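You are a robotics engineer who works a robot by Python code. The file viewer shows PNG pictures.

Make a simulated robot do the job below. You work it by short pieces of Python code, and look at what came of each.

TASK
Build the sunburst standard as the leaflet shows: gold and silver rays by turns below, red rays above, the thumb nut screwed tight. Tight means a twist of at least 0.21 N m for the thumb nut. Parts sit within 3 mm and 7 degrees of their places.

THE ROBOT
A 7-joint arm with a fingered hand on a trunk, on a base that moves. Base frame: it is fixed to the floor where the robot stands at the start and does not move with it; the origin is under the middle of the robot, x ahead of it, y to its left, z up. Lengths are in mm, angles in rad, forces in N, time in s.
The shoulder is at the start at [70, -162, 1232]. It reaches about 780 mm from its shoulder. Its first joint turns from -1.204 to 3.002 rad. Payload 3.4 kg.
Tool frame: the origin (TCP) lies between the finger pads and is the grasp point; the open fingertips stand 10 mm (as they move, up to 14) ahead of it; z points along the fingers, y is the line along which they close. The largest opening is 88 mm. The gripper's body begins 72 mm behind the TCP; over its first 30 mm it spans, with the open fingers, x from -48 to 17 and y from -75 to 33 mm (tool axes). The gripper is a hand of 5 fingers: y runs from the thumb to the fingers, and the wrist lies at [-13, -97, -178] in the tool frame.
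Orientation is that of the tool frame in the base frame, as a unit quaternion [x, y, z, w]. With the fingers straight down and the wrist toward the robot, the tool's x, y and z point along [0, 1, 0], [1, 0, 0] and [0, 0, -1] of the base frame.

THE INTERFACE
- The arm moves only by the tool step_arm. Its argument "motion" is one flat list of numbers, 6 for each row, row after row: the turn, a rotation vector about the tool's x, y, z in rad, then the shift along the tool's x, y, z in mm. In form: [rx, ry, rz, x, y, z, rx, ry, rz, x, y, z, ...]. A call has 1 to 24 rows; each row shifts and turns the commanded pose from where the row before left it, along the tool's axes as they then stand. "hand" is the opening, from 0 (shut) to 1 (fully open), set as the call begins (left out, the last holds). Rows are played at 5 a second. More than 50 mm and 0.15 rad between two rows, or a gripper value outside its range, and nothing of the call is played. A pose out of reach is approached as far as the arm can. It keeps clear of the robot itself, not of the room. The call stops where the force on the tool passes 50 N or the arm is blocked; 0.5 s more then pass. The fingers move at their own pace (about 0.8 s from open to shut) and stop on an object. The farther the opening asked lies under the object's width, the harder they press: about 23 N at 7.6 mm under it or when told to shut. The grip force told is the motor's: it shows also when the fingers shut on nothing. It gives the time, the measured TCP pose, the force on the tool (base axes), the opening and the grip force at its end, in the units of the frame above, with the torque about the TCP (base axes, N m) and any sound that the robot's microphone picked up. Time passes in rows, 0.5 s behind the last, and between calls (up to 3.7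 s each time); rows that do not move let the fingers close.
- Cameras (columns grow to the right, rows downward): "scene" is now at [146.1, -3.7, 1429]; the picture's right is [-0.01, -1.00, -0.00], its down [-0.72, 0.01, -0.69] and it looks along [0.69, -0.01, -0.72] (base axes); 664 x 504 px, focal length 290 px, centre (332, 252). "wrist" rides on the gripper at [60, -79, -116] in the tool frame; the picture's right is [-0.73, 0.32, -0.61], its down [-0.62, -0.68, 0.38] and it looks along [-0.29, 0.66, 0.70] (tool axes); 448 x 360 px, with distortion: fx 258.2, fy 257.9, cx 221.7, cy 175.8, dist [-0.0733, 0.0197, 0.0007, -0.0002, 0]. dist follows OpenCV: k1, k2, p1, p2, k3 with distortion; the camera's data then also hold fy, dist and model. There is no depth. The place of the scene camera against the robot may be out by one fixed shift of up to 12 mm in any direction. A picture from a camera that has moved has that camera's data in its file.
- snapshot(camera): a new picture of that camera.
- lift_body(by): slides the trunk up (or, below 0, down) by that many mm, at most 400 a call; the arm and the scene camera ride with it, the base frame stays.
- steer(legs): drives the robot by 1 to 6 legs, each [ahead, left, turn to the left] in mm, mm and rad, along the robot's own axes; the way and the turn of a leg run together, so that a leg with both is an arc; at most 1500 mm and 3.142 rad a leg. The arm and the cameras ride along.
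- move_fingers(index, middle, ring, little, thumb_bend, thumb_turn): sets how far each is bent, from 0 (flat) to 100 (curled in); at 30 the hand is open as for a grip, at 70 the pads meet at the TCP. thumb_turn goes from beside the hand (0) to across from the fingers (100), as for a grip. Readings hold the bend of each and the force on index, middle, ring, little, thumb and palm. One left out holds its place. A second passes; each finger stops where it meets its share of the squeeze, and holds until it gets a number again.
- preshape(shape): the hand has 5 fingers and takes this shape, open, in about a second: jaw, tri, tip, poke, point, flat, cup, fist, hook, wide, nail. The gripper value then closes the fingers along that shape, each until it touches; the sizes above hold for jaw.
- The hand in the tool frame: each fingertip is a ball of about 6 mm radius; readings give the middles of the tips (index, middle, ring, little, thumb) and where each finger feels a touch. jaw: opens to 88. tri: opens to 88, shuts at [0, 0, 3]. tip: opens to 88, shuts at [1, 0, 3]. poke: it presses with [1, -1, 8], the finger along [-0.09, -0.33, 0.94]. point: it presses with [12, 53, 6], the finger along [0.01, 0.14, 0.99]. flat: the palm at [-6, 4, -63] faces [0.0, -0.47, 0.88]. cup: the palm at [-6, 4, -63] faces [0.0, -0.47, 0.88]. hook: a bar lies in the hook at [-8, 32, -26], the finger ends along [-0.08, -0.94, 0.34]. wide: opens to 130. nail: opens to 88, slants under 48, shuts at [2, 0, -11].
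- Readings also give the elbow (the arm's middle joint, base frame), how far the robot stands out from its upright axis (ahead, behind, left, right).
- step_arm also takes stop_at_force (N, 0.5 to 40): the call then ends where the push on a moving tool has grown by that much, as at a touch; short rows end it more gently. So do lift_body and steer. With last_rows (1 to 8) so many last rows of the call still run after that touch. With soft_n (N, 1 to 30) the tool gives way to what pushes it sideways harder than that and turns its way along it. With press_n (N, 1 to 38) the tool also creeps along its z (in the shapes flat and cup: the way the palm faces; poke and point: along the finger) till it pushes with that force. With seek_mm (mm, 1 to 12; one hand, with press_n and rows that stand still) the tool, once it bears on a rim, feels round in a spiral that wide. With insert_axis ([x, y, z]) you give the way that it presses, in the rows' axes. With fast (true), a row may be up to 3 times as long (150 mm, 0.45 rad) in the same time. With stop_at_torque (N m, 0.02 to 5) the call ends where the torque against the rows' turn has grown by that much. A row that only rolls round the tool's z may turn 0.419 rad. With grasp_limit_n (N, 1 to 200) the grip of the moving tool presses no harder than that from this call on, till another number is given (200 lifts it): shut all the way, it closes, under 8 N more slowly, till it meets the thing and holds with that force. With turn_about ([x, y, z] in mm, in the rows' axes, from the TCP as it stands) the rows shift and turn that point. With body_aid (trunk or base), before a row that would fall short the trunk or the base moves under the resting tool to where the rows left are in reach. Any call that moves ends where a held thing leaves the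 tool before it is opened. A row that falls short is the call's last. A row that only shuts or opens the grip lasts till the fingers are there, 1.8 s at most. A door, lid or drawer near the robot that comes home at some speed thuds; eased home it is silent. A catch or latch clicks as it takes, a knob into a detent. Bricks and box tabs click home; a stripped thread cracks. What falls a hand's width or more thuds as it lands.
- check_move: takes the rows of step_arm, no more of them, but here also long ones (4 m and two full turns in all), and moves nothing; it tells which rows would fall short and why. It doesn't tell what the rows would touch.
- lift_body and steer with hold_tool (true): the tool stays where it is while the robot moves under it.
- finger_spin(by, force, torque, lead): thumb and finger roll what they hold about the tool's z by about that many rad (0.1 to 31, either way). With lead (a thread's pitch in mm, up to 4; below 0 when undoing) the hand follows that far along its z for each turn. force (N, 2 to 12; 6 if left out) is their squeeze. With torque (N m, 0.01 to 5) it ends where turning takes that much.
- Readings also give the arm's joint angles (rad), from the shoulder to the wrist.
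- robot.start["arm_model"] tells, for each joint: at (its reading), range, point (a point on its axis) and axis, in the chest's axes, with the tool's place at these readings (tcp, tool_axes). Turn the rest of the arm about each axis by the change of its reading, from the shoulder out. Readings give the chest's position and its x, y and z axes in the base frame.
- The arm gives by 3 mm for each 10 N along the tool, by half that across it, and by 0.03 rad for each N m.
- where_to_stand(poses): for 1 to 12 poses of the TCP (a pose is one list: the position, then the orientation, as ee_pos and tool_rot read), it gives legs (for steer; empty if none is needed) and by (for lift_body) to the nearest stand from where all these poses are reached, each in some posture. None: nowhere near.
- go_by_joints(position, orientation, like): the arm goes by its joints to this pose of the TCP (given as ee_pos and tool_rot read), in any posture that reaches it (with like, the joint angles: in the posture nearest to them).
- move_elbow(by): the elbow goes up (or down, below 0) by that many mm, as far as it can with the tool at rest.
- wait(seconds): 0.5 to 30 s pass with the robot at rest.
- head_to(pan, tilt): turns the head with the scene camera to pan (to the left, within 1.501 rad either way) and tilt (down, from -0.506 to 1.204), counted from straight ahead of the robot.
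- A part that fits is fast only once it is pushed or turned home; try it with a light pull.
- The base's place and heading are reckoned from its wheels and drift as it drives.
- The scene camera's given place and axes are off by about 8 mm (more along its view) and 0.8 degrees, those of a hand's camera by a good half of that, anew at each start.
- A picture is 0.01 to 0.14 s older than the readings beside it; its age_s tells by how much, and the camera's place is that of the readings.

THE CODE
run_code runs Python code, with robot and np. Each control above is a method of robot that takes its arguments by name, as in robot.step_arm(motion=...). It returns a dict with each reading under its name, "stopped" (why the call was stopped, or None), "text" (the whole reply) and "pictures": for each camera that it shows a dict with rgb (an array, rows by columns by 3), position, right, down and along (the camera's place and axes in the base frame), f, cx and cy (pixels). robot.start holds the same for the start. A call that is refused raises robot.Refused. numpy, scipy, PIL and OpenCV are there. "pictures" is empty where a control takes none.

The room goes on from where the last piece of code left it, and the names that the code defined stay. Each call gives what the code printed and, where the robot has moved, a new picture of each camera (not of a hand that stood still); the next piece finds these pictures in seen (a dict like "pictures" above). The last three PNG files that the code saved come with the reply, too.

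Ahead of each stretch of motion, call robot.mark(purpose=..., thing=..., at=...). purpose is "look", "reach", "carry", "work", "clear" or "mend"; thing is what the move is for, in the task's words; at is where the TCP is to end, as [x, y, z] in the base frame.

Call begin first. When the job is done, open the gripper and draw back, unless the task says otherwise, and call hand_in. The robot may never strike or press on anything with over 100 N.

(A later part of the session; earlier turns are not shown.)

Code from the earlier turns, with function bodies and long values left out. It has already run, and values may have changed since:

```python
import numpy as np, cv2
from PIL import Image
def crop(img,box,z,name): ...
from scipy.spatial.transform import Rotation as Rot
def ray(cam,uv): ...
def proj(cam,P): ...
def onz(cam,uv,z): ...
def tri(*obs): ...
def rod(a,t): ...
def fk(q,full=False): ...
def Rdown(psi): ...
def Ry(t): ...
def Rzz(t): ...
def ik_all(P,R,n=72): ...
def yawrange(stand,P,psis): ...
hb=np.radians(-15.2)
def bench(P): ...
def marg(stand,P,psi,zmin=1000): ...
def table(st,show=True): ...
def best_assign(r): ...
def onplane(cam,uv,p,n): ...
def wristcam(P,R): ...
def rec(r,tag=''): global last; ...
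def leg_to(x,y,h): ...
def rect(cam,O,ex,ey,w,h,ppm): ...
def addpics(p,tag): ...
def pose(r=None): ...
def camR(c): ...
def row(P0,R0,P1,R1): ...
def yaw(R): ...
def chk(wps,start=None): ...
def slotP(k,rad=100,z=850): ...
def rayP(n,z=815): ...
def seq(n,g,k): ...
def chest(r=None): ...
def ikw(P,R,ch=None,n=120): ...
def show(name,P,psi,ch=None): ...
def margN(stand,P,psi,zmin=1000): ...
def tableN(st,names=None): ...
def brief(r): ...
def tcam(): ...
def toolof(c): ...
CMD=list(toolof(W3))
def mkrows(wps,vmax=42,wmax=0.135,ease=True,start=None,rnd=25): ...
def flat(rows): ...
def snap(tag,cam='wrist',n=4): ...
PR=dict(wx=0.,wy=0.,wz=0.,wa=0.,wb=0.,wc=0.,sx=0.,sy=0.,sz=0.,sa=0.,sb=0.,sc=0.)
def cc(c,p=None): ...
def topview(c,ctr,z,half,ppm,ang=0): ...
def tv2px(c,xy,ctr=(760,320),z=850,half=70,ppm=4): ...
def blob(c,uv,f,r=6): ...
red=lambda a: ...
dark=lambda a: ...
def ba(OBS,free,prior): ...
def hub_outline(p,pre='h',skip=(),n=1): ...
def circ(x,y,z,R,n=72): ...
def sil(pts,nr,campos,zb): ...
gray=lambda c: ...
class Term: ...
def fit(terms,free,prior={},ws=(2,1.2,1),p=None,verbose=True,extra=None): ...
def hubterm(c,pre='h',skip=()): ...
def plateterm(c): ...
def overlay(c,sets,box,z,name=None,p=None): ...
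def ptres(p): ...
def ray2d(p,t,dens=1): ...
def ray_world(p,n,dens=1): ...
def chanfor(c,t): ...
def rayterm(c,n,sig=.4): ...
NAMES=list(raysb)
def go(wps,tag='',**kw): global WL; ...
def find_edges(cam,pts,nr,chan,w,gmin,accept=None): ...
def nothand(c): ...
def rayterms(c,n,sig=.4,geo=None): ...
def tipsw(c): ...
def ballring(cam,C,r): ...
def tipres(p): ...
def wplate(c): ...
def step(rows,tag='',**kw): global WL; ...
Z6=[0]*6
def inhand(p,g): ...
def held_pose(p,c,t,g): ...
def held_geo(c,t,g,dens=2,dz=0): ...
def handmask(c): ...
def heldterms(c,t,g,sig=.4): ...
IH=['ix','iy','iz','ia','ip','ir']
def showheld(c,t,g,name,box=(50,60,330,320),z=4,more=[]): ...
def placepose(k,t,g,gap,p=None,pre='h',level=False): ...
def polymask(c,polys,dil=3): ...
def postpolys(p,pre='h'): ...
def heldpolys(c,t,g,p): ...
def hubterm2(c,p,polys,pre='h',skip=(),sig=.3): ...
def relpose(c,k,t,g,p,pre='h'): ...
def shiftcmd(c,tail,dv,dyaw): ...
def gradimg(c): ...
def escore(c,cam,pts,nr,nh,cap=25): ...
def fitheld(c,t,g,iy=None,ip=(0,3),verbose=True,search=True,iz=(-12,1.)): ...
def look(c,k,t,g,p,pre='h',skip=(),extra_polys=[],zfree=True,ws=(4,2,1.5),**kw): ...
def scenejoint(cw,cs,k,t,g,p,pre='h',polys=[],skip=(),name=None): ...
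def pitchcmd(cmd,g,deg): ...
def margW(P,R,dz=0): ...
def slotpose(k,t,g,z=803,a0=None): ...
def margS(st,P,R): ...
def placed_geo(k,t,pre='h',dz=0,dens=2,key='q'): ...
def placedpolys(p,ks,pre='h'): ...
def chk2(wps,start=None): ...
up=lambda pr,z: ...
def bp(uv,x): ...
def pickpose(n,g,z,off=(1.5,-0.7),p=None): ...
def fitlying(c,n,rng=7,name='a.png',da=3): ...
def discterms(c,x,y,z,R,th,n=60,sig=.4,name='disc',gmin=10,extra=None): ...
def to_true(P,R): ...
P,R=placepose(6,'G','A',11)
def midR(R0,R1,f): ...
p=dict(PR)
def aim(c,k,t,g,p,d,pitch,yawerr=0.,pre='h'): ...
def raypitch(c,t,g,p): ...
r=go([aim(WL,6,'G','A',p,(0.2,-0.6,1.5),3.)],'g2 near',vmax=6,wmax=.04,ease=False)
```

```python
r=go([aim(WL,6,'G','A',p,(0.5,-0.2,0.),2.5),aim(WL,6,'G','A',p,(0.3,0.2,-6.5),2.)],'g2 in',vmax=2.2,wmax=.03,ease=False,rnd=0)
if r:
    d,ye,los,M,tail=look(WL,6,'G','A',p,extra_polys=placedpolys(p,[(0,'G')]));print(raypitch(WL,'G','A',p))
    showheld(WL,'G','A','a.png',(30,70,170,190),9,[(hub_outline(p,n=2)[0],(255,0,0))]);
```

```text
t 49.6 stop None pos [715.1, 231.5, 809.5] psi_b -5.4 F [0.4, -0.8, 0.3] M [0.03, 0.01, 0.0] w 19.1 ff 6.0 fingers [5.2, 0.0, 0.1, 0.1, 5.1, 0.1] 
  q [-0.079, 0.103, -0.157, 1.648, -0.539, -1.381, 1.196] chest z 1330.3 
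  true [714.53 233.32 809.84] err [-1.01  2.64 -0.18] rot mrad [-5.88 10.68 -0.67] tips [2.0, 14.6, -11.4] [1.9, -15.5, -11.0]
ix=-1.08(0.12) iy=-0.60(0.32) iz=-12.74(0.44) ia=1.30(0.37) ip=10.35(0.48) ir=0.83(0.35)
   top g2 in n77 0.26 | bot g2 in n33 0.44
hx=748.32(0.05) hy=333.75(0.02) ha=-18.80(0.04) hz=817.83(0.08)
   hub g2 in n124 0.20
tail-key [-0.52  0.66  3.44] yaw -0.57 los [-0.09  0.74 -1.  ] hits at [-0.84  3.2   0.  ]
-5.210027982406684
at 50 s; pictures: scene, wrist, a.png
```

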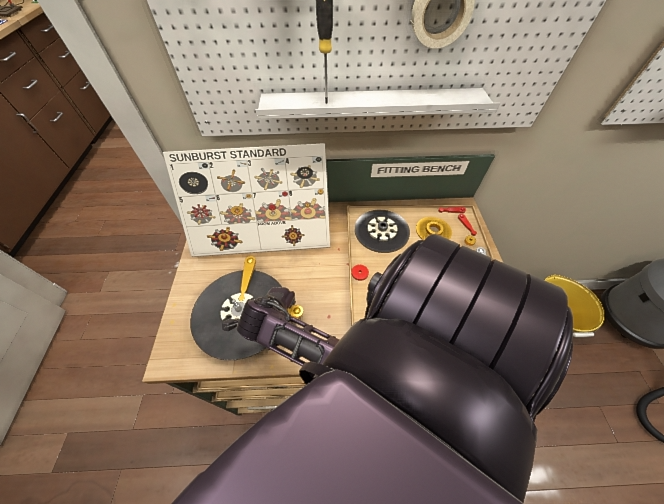

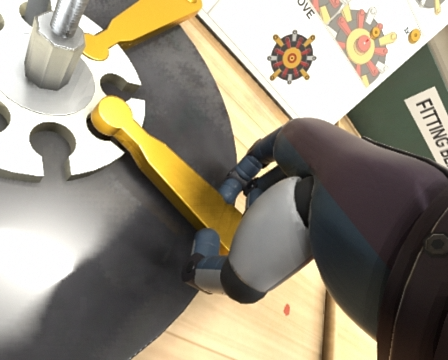

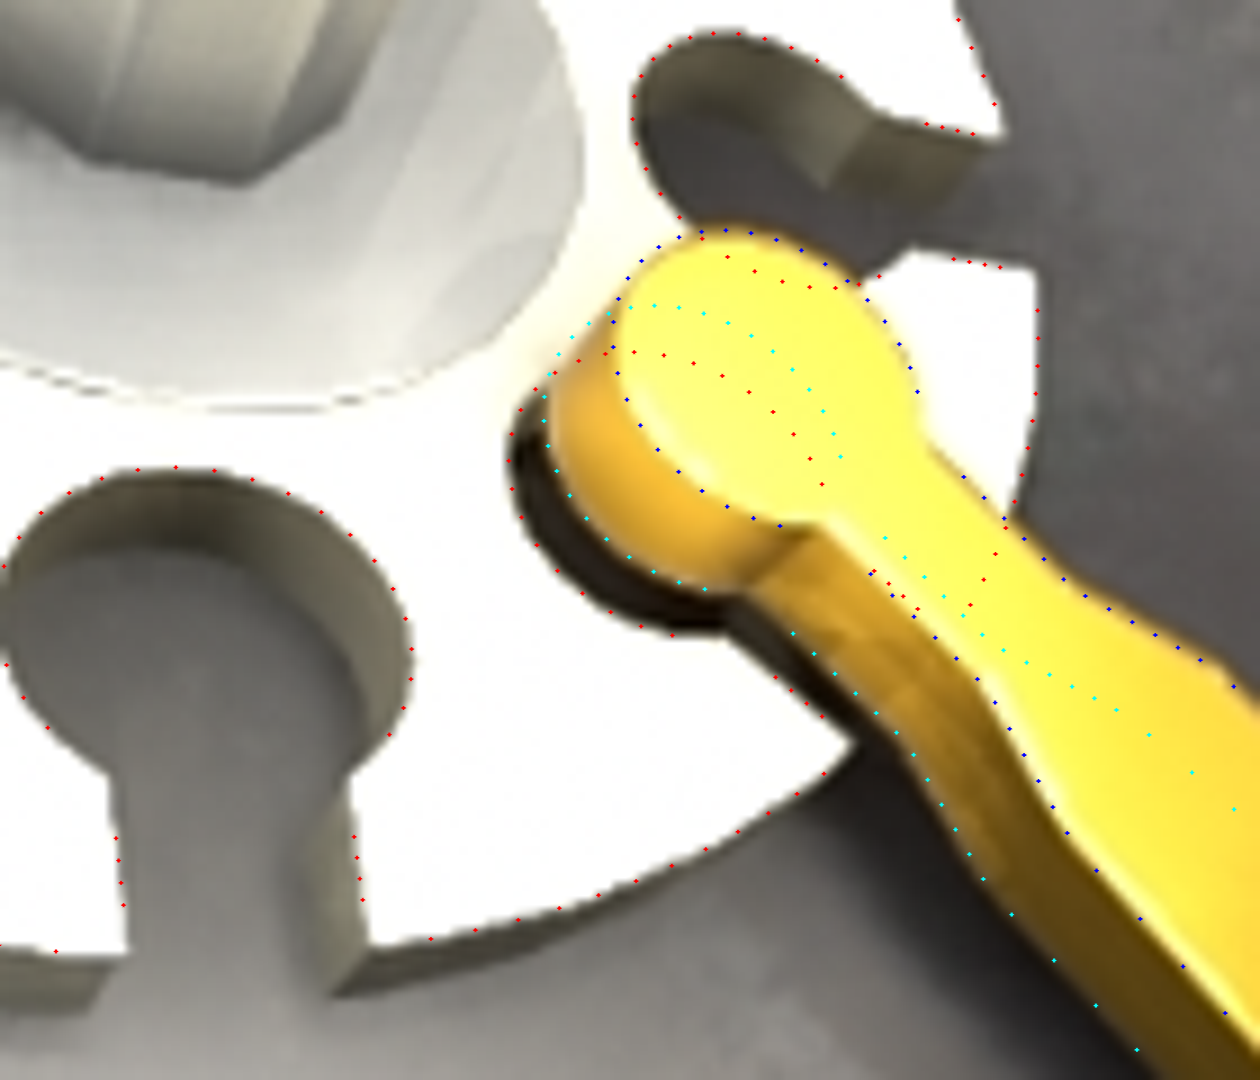

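```python
def contactfit(c,k,t,g,p,pre='h'):
    tp=np.array(c['fingertips'],float);iy=(tp[0,1]+tp[4,1])/2+0.15
    def ex(q):
        O,Rw=held_pose(q,c,t,g);x=15. if Rw[2,0]<0 else -3.
        return [((O-Rw[:,2]*q['rth']+Rw[:,0]*x)[2]-p[pre+'z'])/.1]
    fit(heldterms(c,t,g),IH,dict(iy=(iy,.6),iz=(-12.3,1.),ir=(0,2)),ws=(1.5,1.5),extra=ex)
    for kk in IH:p[kk]=PR[kk]
    d,ye,los,M,tail=relpose(c,k,t,g,p,pre);print('CONTACT tail-key',d,'yaw %.2f'%np.degrees(ye),'pitch %.1f'%raypitch(c,t,g,p))
    return d,ye,los,M,tail
d,ye,los,M,tail=contactfit(WL,6,'G','A',p)
w=[aim(WL,6,'G','A',p,(0.1,0.3,-1.0),-3.,-0.3),aim(WL,6,'G','A',p,(0.1,-1.0,-3.5),-1.,0),aim(WL,6,'G','A',p,(0.1,-0.8,-7),2.)]
print([x[0] for x in w],chk2(w))
showheld(WL,'G','A','a.png',(30,70,170,190),9,[(hub_outline(p,n=2)[0],(255,0,0))]);
```

```text
ix=-0.68(0.09) iy=-0.03(0.37) iz=-12.06(0.51) ia=0.37(0.36) ip=9.13(0.49) ir=1.09(0.36)
   top g2 in n77 0.23 | bot g2 in n36 0.85
CONTACT tail-key [-0.77  2.49  1.11] yaw -1.48 pitch -4.0
[array([714.62, 229.89, 809.2 ]), array([713.69, 229.96, 809.36]), array([713.82, 229.74, 809.85])] every row is in reach
at 50 s; pictures: scene, wrist, a.png
```

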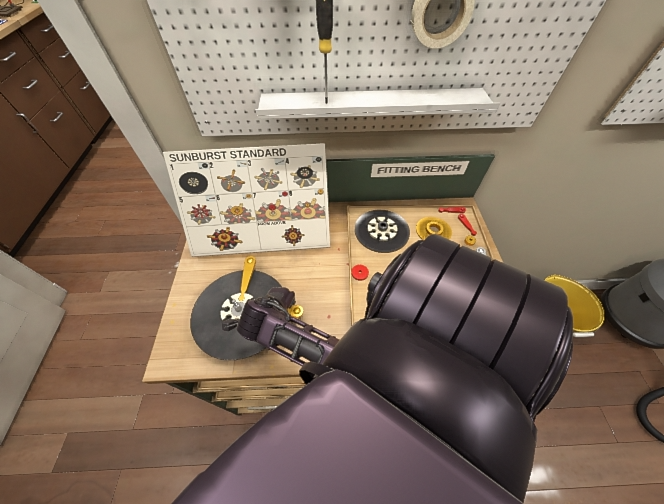

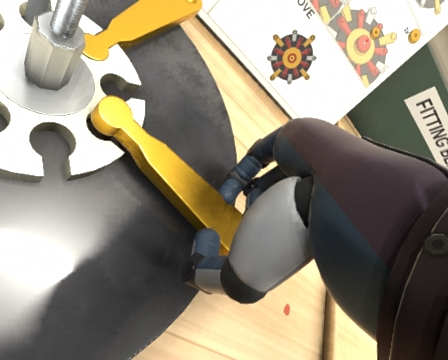

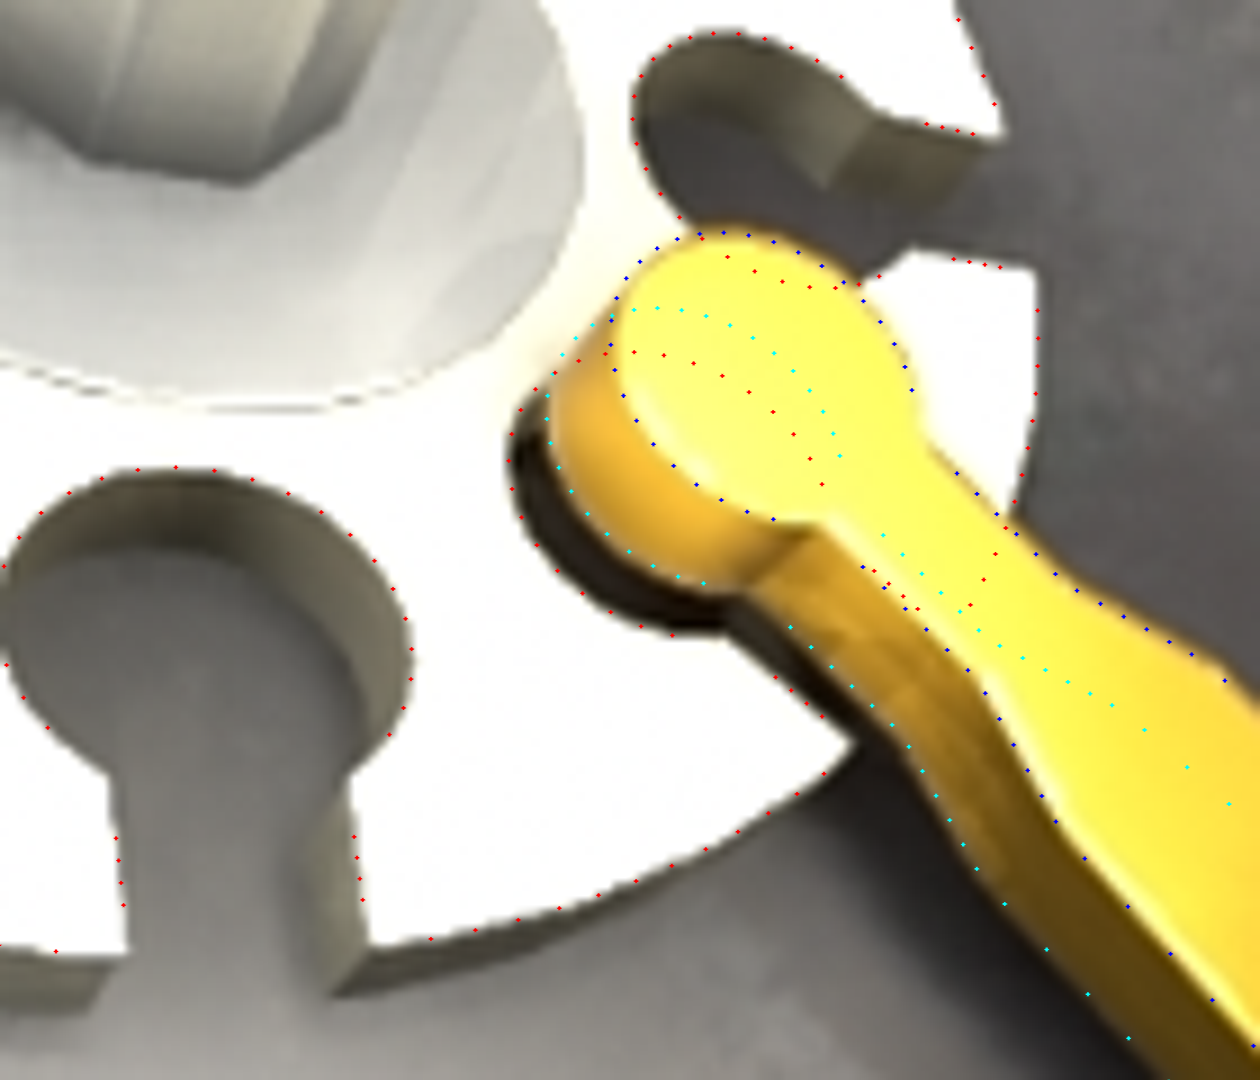

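```python
w=[aim(WL,6,'G','A',p,(0.6,1.2,0.3),-3.2,-0.8),aim(WL,6,'G','A',p,(0.7,0.2,-1.0),-2.2,-0.3),aim(WL,6,'G','A',p,(0.6,-0.8,-2.3),-1.2,0),aim(WL,6,'G','A',p,(0.3,-1.2,-3.6),-0.2,0),aim(WL,6,'G','A',p,(0.1,-0.5,-5),0.8)]
def gorows(w,tag,**kw):
    """one row per waypoint"""
    global WL
    pts=[tuple(CMD)]+list(w);rows=[row(*a,*b) for a,b in zip(pts[:-1],pts[1:])]
    t=robot.check_move(motion=flat(rows))['text']
    if not t.startswith('every row'):print('NOT MOVED',t);return None
    r=step(rows,tag,**kw);CMD[:]=toolof(WL) if r['stopped'] else w[-1]
    print('  err',toolof(WL)[0]-CMD[0]);return r
r=gorows(w,'g2 in2')
d,ye,los,M,tail=look(WL,6,'G','A',p,extra_polys=placedpolys(p,[(0,'G')]),ip=(8,4));print(raypitch(WL,'G','A',p))
showheld(WL,'G','A','a.png',(30,70,170,190),9,[(hub_outline(p,n=2)[0],(255,0,0))]);
```

```text
t 50.9 stop None pos [712.7, 231.4, 809.8] psi_b -3.9 F [0.5, -0.4, 0.2] M [0.05, -0.01, -0.02] w 19.1 ff 5.8 fingers [5.3, 0.0, 0.1, 0.0, 5.0, 0.0] 
  q [-0.056, 0.065, -0.141, 1.616, -0.59, -1.41, 1.115] chest z 1330.9 
  true [712.74 233.02 809.28] tips [2.0, 14.6, -11.4] [1.9, -15.5, -11.0]
  err [-1.38  3.34 -0.97]
ix=-1.00(0.12) iy=-0.15(0.33) iz=-12.18(0.43) ia=2.14(0.40) ip=10.28(0.50) ir=2.38(0.38)
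   top g2 in2 n78 0.23 | bot g2 in2 n10 0.14
hx=748.52(0.05) hy=333.85(0.02) ha=-18.65(0.05) hz=817.39(0.07)
   hub g2 in2 n120 0.19
tail-key [-0.11 -3.73 -3.29] yaw 1.71 los [-0.03  0.72 -1.  ] hits at [-0.01 -6.09  0.  ]
-0.6488013388245341
at 51 s; pictures: scene, wrist, a.png
```

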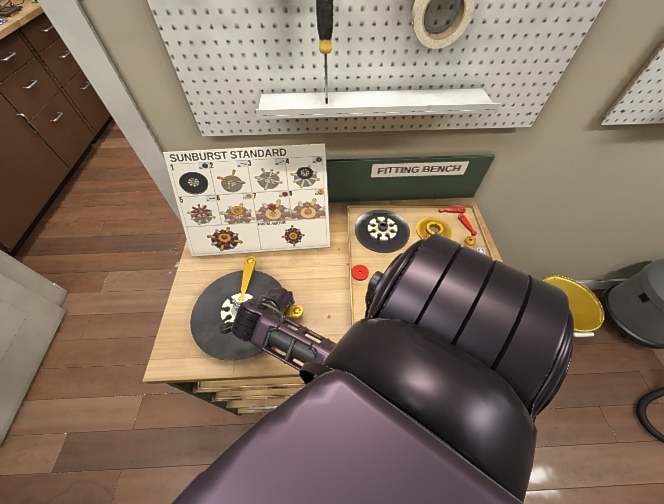

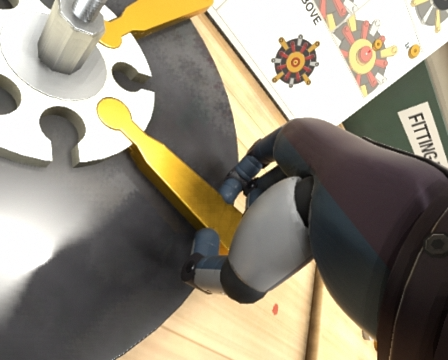

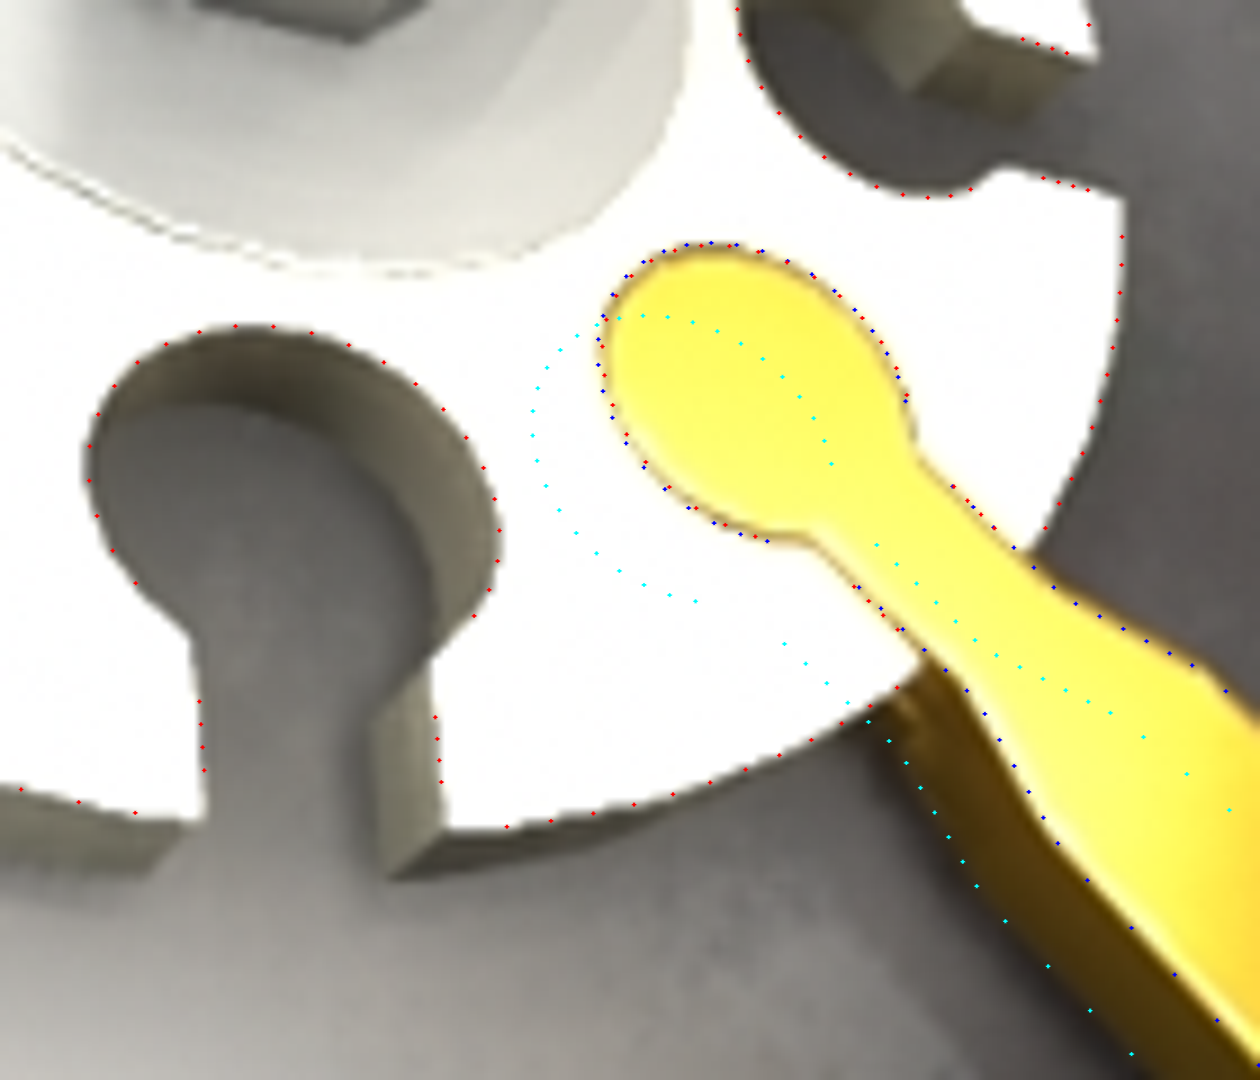

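```python
r=gorows([(CMD[0]+[0,0,-1.5],CMD[1]),(CMD[0]+[0,0,-2.6],CMD[1])],'g2 lay')
print(r['touch'])
def release(thing,w=36,upz=35,tag='clear'):
    P,R=CMD;x=R[:,1];R1=Rdown(np.arctan2(x[1],x[0]))
    robot.mark(purpose='clear',thing=thing,at=[float(x) for x in P+[0,0,upz]])
    ws=[(P,R),(P+[0,0,1],R),(P+[0,0,7],R),(P+[0,0,upz*.55],midR(R,R1,.5)),(P+[0,0,upz],R1)]
    return gorows(ws,tag,hand=w/88)
r=release('second gold ray',tag='g2 clear');W19=WL
```

```text
t 51.6 stop None pos [714.3, 232.1, 807.6] psi_b -3.9 F [0.6, -0.2, 0.9] M [0.03, 0.01, -0.01] w 19.1 ff 6.1 fingers [5.2, 0.1, 0.1, 0.0, 5.1, 0.0] 
  q [-0.052, 0.065, -0.141, 1.606, -0.59, -1.403, 1.119] chest z 1330.8 
  true [713.42 233.59 806.02] tips [2.0, 14.6, -11.4] [1.9, -15.5, -11.0]
  err [-0.7   3.9  -1.64]
[[1.8, 12.1, -9.8], None, None, None, [1.4, -12.0, -10.1]]
t 53.9 stop None pos [713.5, 230.7, 841.7] psi_b -3.8 F [-0.8, -1.0, -0.3] M [-0.02, -0.01, -0.02] w 36.8 ff 0.0 fingers [0.1, 0.0, 0.1, 0.0, 0.0, 0.0] 
  q [-0.145, 0.066, -0.072, 1.831, -0.506, -1.372, 1.077] chest z 1329.9 
  true [712.84 232.79 843.24] tips [0.8, 25.0, -11.3] [0.8, -25.0, -10.5]
  err [-1.28  3.1   0.59]
at 54 s; pictures: scene, wrist
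```

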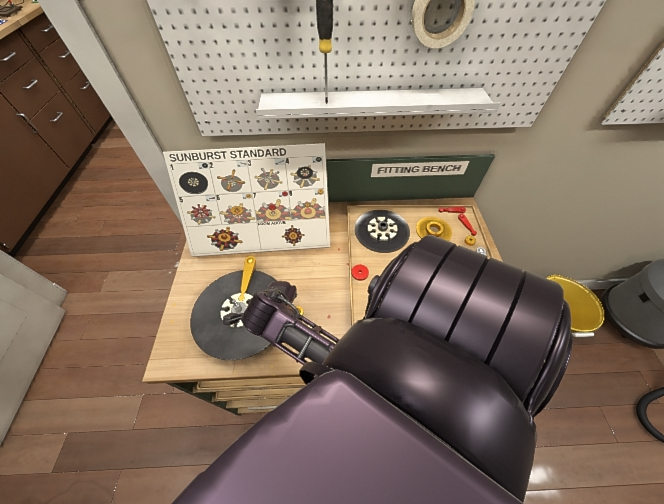

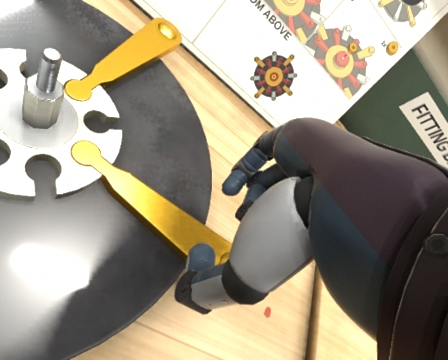

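```python
for n in NAMES:
    if n not in('G1','G2','S1'):
        PR[n+'x']-=2.;PR[n+'y']-=3.
        if n[0]=='S':PR[n+'x']-=3.5;PR[n+'y']+=1
a=pickpose('G3','B',822,(1,0));b=slotpose(4,'G','B',815)
CMD[:]=toolof(WL)
w=[(CMD[0]+[0,-40,20],midR(CMD[1],a[1],.1)),(a[0]+[0,30,35],midR(CMD[1],a[1],.92)),a]
print(chk2(w+[up(a,-27),up(a,40),((a[0]+b[0])/2+[0,0,50],Rdown(hb)),up(b,40),b]))
```

```text
every row is in reach
at 54 s; pictures: scene, wrist
```

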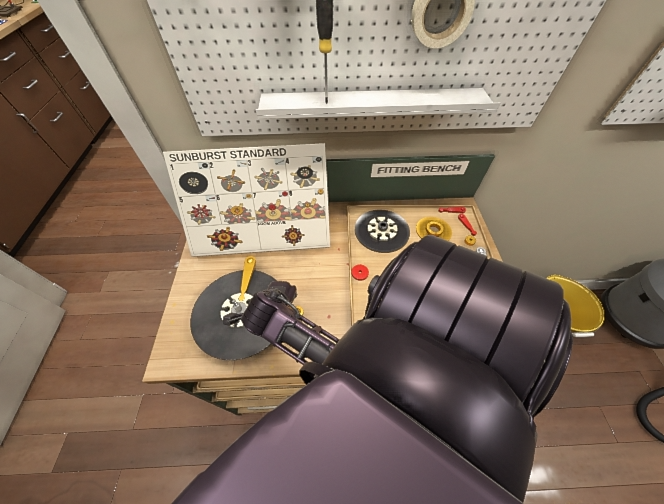

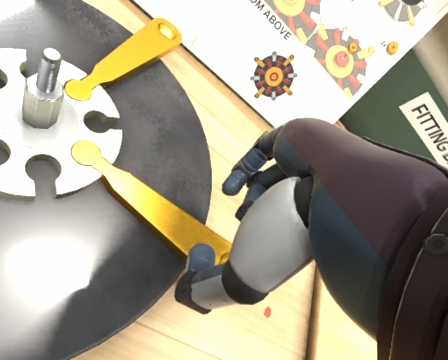

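```python
robot.mark(purpose='reach',thing='third gold ray',at=[float(x) for x in a[0]-[0,0,27]])
r=rec(robot.preshape(shape='tip'),'tip');print(r['fingertips'])
r=go(w,'g3 hover',hand=33/88);print(r['fingertips'])
W20=WL
overlay(WL,[(ray_world(PR,n,1)[0],(0,0,255)) for n in NAMES[2:]],(0,0,448,360),3,'a.png');
```

```text
[[0.1, 49.7, 1.9], [-7.3, -2.3, -39.7], [-20.9, -6.2, -46.8], [-30.4, -7.4, -52.3], [0.9, -48.9, 1.7]]
t 57.9 stop None pos [722.2, -163.0, 818.3] psi_b -92.4 F [0.0, -0.2, -0.4] M [-0.01, 0.03, 0.0] w 33.1 ff 0.0 fingers [0.0, 0.0, 0.0, 0.0, 0.1, 0.0] 
  q [0.356, 0.141, 1.47, 1.297, -0.935, -1.21, 1.22] chest z 1330.5 
  true [ 725.05 -160.16  818.5 ] err [ 1.09  0.7  -3.5 ] rot mrad [ 8.63 -3.76  2.43] tips [0.4, 22.2, 2.2] [-0.4, -22.5, 2.6]
[[0.4, 22.2, 2.2], [-7.3, -3.1, -38.6], [-19.9, -6.1, -45.7], [-30.4, -7.4, -52.3], [-0.4, -22.5, 2.6]]
at 58 s; pictures: scene, wrist, a.png
```

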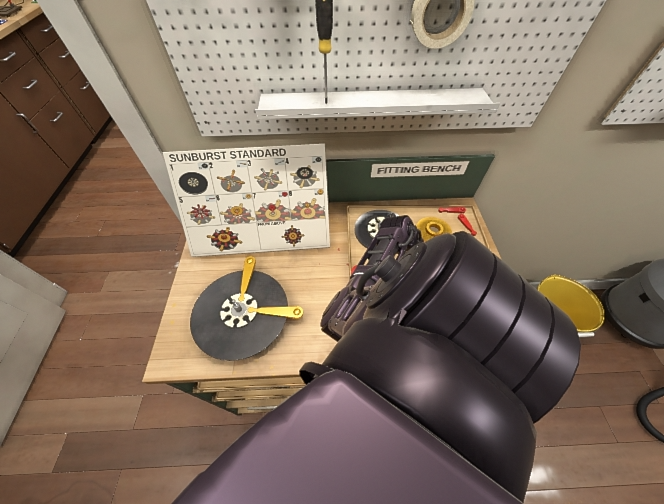

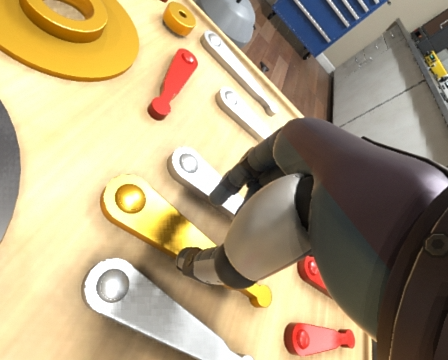

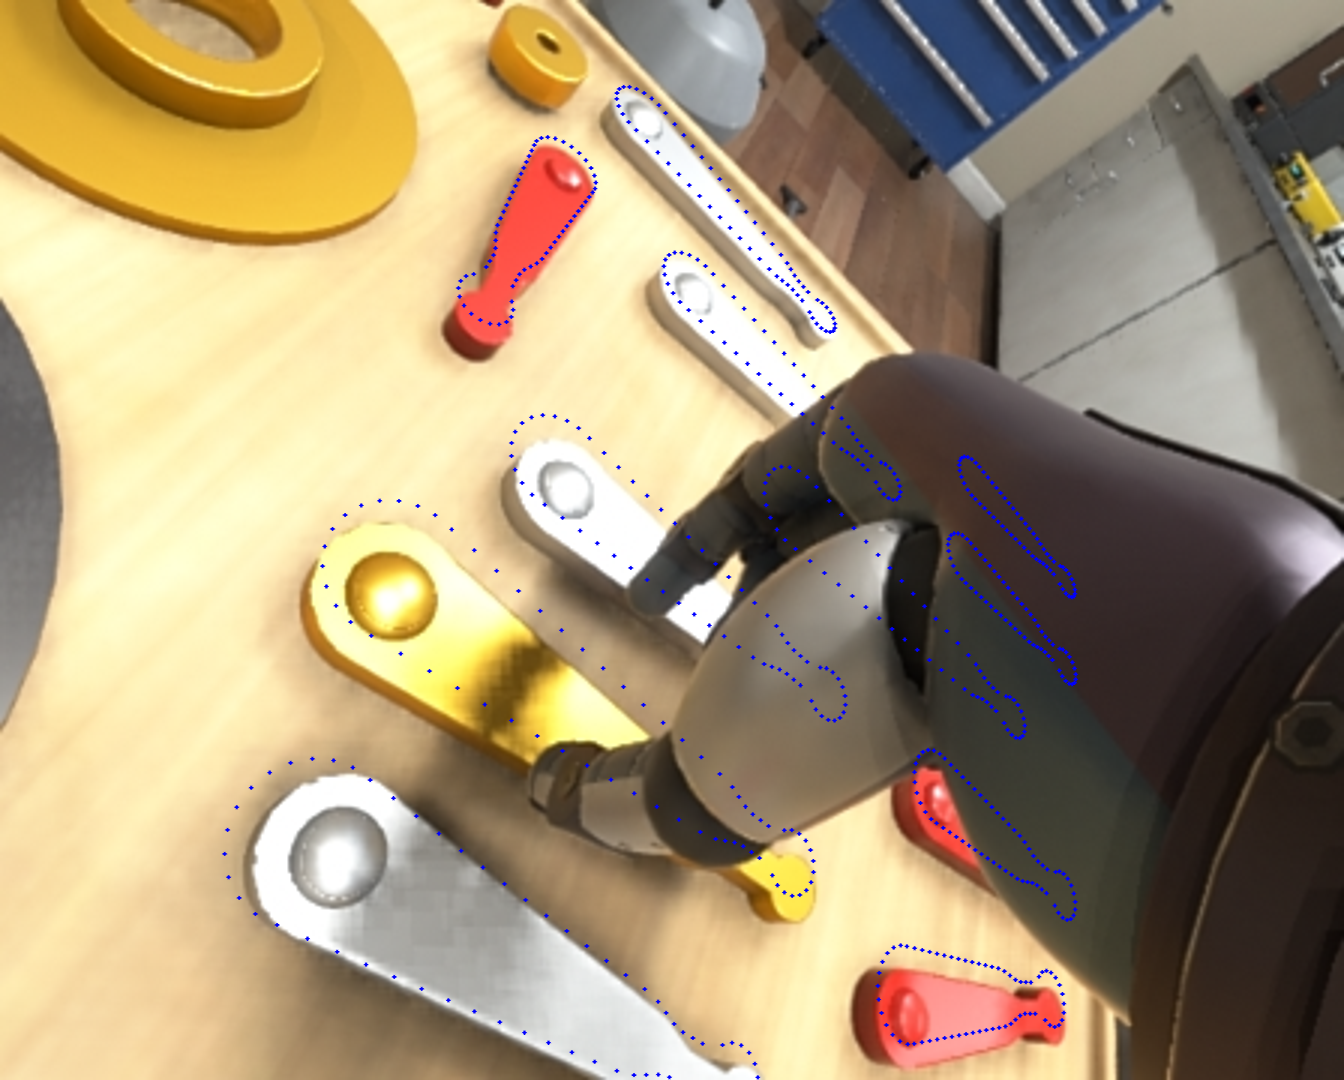

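```python
_hm_nail=handmask
def handmask(c):
    if c['fingertips'][0][2]<-4:return _hm_nail(c)
    m=np.zeros((360,448),np.uint8)
    cv2.fillPoly(m,[np.array([(448,172),(360,133),(300,115),(272,125),(248,148),(238,165),(246,185),(236,205),(222,238),(212,246),(212,284),(235,292),(256,287),(311,259),(331,305),(372,343),(372,360),(448,360)])],1)
    cam=cc(c);t=tipsw(c);a,b=proj(cam,t);I=lambda x:(int(round(x[0])),int(round(x[1])))
    cv2.line(m,I(a),(258,160),1,26);cv2.line(m,I(b),I(b+[-4,4]),1,30);cv2.line(m,I(b+[-4,4]),(222,270),1,36)
    return m>0
fitlying(W20,'G3',rng=9)
for n in ('S1','S2','R2','R6','S3','S4'):
    fitlying(W20,n,rng=9,name=None)
im=overlay(W20,[(ray_world(PR,n,1)[0],(0,0,255)) for n in NAMES[2:]],(0,0,448,360),3)
m=cv2.resize(handmask(W20).astype(np.uint8),None,fx=3,fy=3,interpolation=0);im[cv2.morphologyEx(m,cv2.MORPH_GRADIENT,np.ones((3,3)))>0]=(0,255,0);Image.fromarray(im).save('a.png')
q=dict(PR);fit(rayterms(W20,'G3'),['G3x','G3y','G3a','GL','Gw'],p=q);fit(rayterms(W20,'G3'),['G3x','G3y','G3a','rz'],p=dict(PR));
```

```text
G3x=653.23(0.08) G3y=-132.75(0.08) G3a=-17.35(0.05)
   G3 g3 hover n79 0.28 | G3b g3 hover n31 0.29
moved by -0.2 5.7 0.3
S1x=665.74(0.09) S1y=-86.47(0.08) S1a=-19.23(0.06)
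   S1 g3 hover n59 0.26 | S1b g3 hover n9 0.30
moved by -3.9 4.5 -1.8
S2x=637.54(0.18) S2y=-179.99(0.40) S2a=-17.63(0.27)
   S2 g3 hover n44 0.35 | S2b g3 hover n17 0.33
moved by -3.0 6.7 0.1
R2x=539.82(0.09) R2y=-112.41(0.09) R2a=3.79(0.11)
   R2 g3 hover n114 0.29 | R2b g3 hover n24 0.33
moved by 0.4 4.8 0.4
R6x=765.57(0.09) R6y=-248.34(0.12) R6a=-96.56(0.12)
   R6 g3 hover n84 0.27 | R6b g3 hover n21 0.50
moved by -1.2 6.3 1.1
S3x=608.16(0.27) S3y=-274.83(0.61) S3a=-18.43(0.43)
   S3 g3 hover n45 0.29 | S3b g3 hover n28 0.10
moved by 1.3 5.9 -0.3
S4x=641.40(0.19) S4y=-339.79(0.18) S4a=-22.52(0.17)
   S4 g3 hover n104 0.34 | S4b g3 hover n58 0.12
moved by 0.4 5.3 0.3
G3x=652.45(0.13) G3y=-132.37(0.09) G3a=-17.47(0.06) GL=118.45(0.18) Gw=15.48(0.07)
   G3 g3 hover n82 0.30 | G3b g3 hover n30 0.22
G3x=653.51(0.10) G3y=-132.20(0.10) G3a=-17.44(0.05) rz=795.05(0.15)
   G3 g3 hover n82 0.25 | G3b g3 hover n30 0.22
at 58 s; pictures: a.png
```

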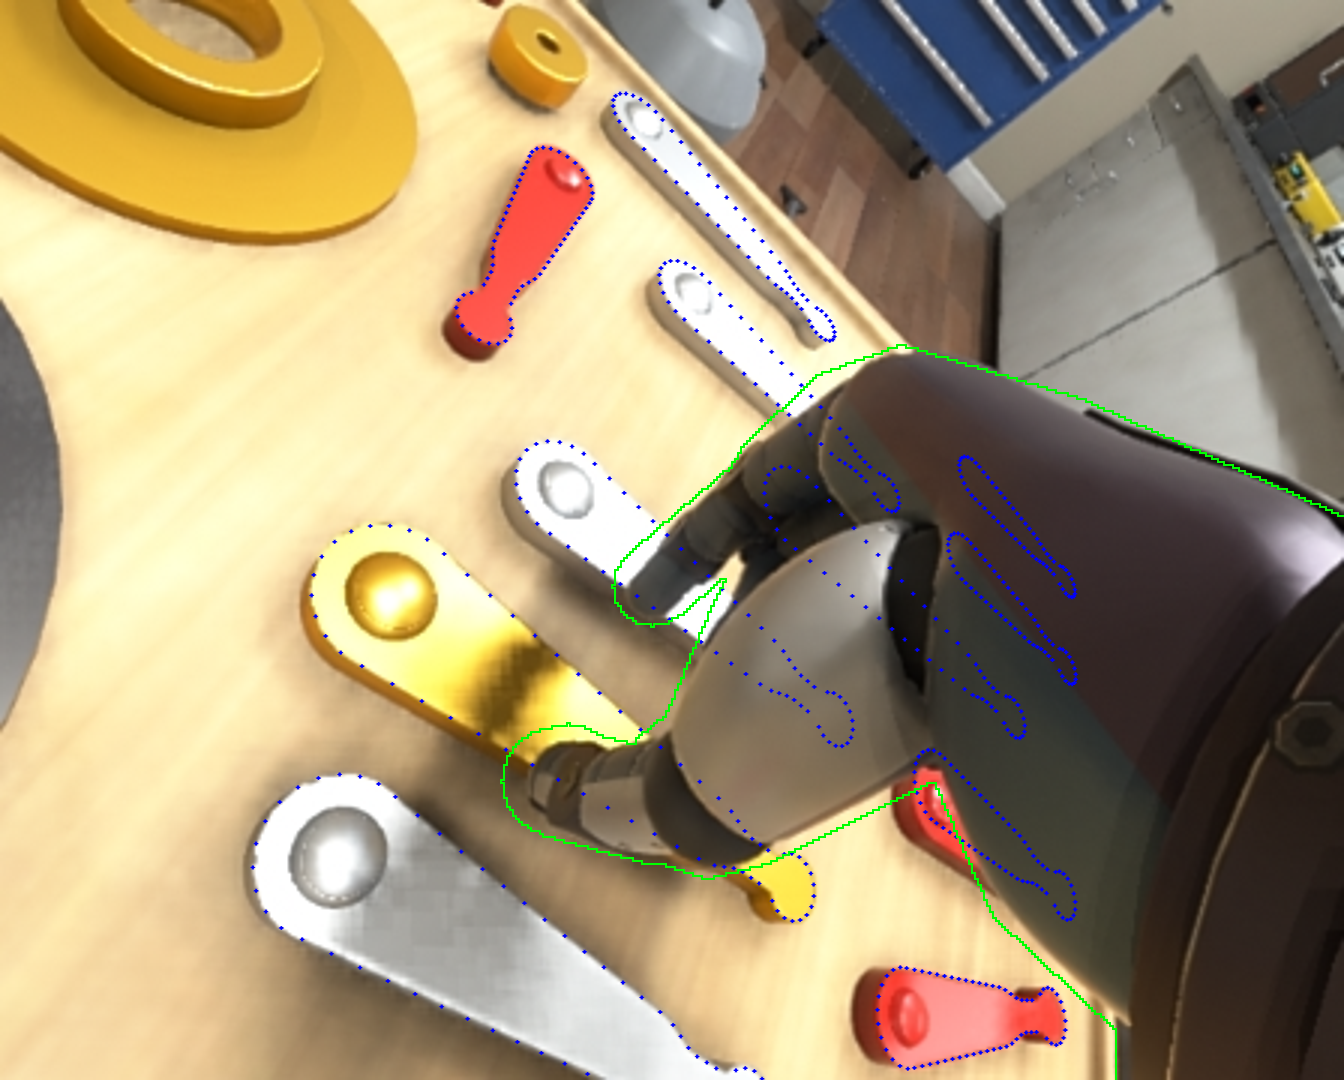

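```python
P,R=pickpose('G3','B',797.5,(-1.,-0.2))
r=go([to_true(P,R)],'g3 down',vmax=14)
r=step([Z6]*3,'g3 press',press_n=2.5);print(r['touch'],r.get('mean force'))
crop(WL['rgb'],(70,110,350,340),4,'a.png')
```

```text
t 59.0 stop None pos [724.9, -157.6, 797.5] psi_b -92.4 F [0.0, -0.6, -0.3] M [0.01, 0.0, 0.02] w 33.1 ff 0.0 fingers [0.0, 0.0, 0.0, 0.0, 0.1, 0.0] 
  q [0.346, 0.15, 1.459, 1.197, -0.965, -1.155, 1.312] chest z 1330.4 
  true [ 727.65 -155.97  796.56] err [ 3.04  0.34 -4.44] rot mrad [ 6.8  -6.46 -1.87] tips [0.4, 22.2, 2.2] [-0.4, -22.5, 2.6]
t 59.9 stop None pos [724.7, -157.4, 795.4] psi_b -92.4 F [-0.1, 0.2, 3.8] M [0.07, -0.06, 0.02] w 33.4 ff 0.0 fingers [0.4, 0.1, 0.0, 0.0, 2.9, 0.0] 
  q [0.346, 0.154, 1.461, 1.185, -0.967, -1.15, 1.319] chest z 1332.0 
  true [ 726.99 -155.01  796.28] tips [0.4, 22.2, 2.2] [-0.6, -24.4, 3.2]
[[2.7, 23.7, 9.6], None, None, None, [3.4, -28.0, 10.2]] [0.1, 0.11, 1.0]
at 60 s; pictures: scene, wrist, a.png
```

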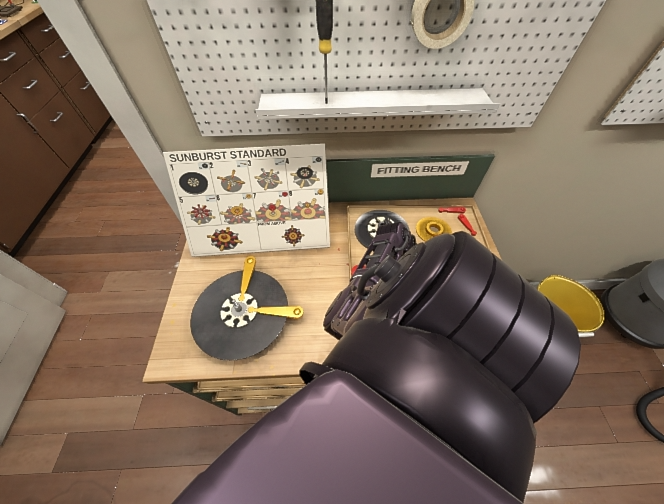

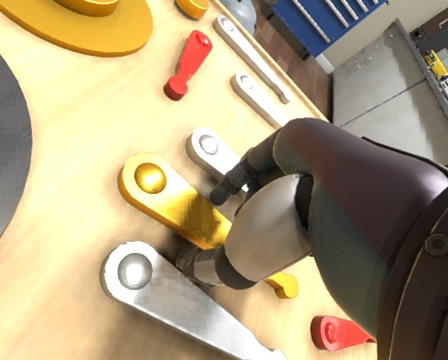

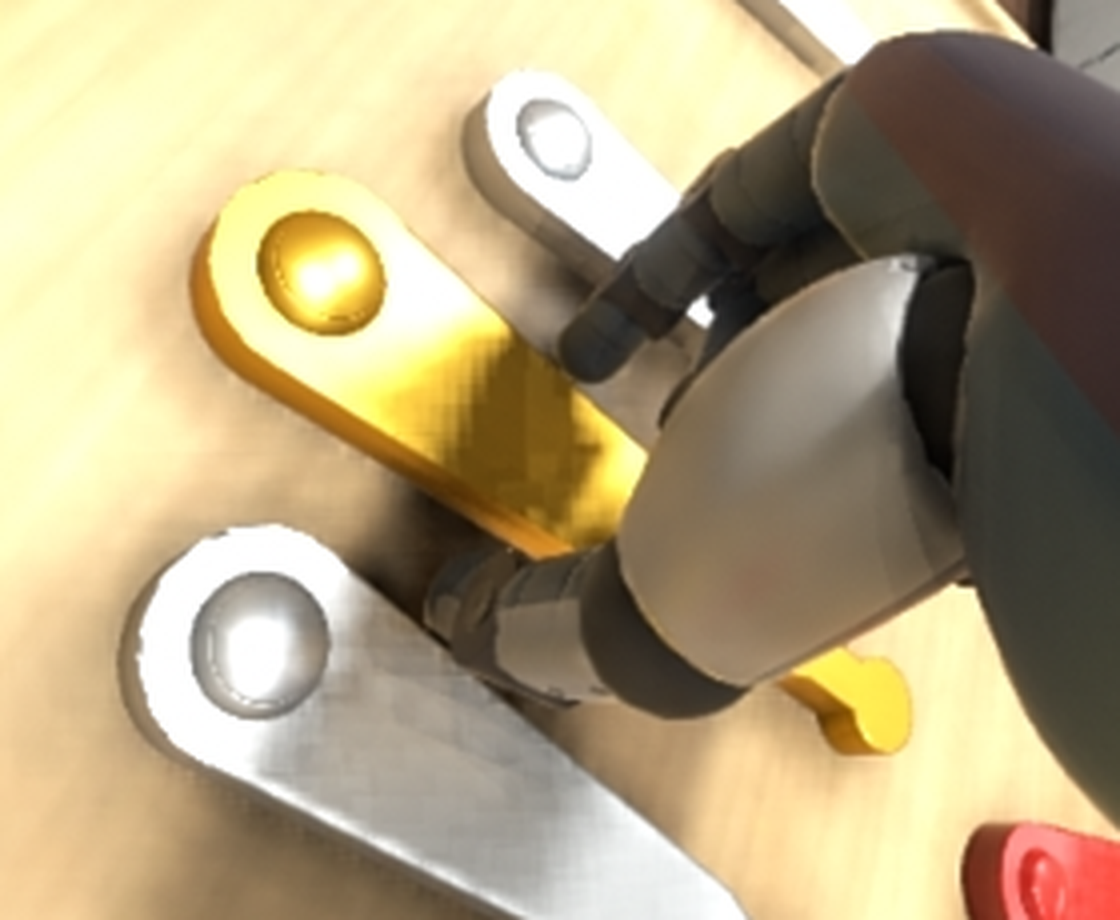

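```python
r=step([Z6]*4,'g3 shut',press_n=2.5,hand=0,grasp_limit_n=6);print(r['touch'])
W21=WL;CMD[:]=toolof(WL)
robot.mark(purpose='carry',thing='third gold ray',at=[float(x) for x in CMD[0]+[0,0,32]])
r=gorows([(CMD[0]+[0,0,z],CMD[1]) for z in (5,13,24,34)],'g3 lift');print(r['touch'])
W22=WL
PR['GL']=118.
fitheld(W21,'G','B',iz=(2,2));fitheld(W22,'G','B',iz=(2,2))
showheld(W22,'G','B','a.png',(70,110,350,340));
```

```text
t 61.3 stop None pos [724.6, -158.5, 796.0] psi_b -92.4 F [-0.9, 0.6, 2.6] M [-0.03, -0.02, 0.0] w 18.0 ff 6.1 fingers [8.3, 0.0, 0.1, 0.1, 6.4, 0.1] 
  q [0.344, 0.154, 1.461, 1.187, -0.967, -1.152, 1.318] chest z 1331.9 
  true [ 727.47 -155.27  797.01] tips [0.8, 15.4, 4.8] [-0.1, -16.7, 2.8]
[[0.5, 12.6, 4.9], None, None, None, [0.3, -12.2, 2.4]]
t 62.6 stop None pos [725.9, -158.8, 829.5] psi_b -92.4 F [-0.3, 0.5, 0.4] M [0.01, 0.01, 0.0] w 17.0 ff 6.2 fingers [6.2, 0.0, 0.1, 0.0, 6.2, 0.0] 
  q [0.367, 0.124, 1.456, 1.346, -0.948, -1.236, 1.206] chest z 1330.1 
  true [ 726.91 -156.41  829.29] tips [-0.4, 14.5, 2.9] [-0.1, -16.7, 2.8]
  err [-0.57 -1.14 -1.72]
[[0.6, 11.8, 3.2], None, None, None, [0.3, -12.9, 2.9]]
ix=-1.52(0.10) iy=-1.11(0.20) iz=0.79(0.34) ia=1.02(0.15) ip=-0.04(0.26) ir=0.92(0.42)
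   top g3 shut n69 0.33 | bot g3 shut n28 0.32
ix=-1.87(0.10) iy=-1.16(0.19) iz=0.65(0.33) ia=0.34(0.15) ip=-0.52(0.24) ir=-0.41(0.42)
   top g3 lift n64 0.26 | bot g3 lift n29 0.15
at 63 s; pictures: scene, wrist, a.png
```

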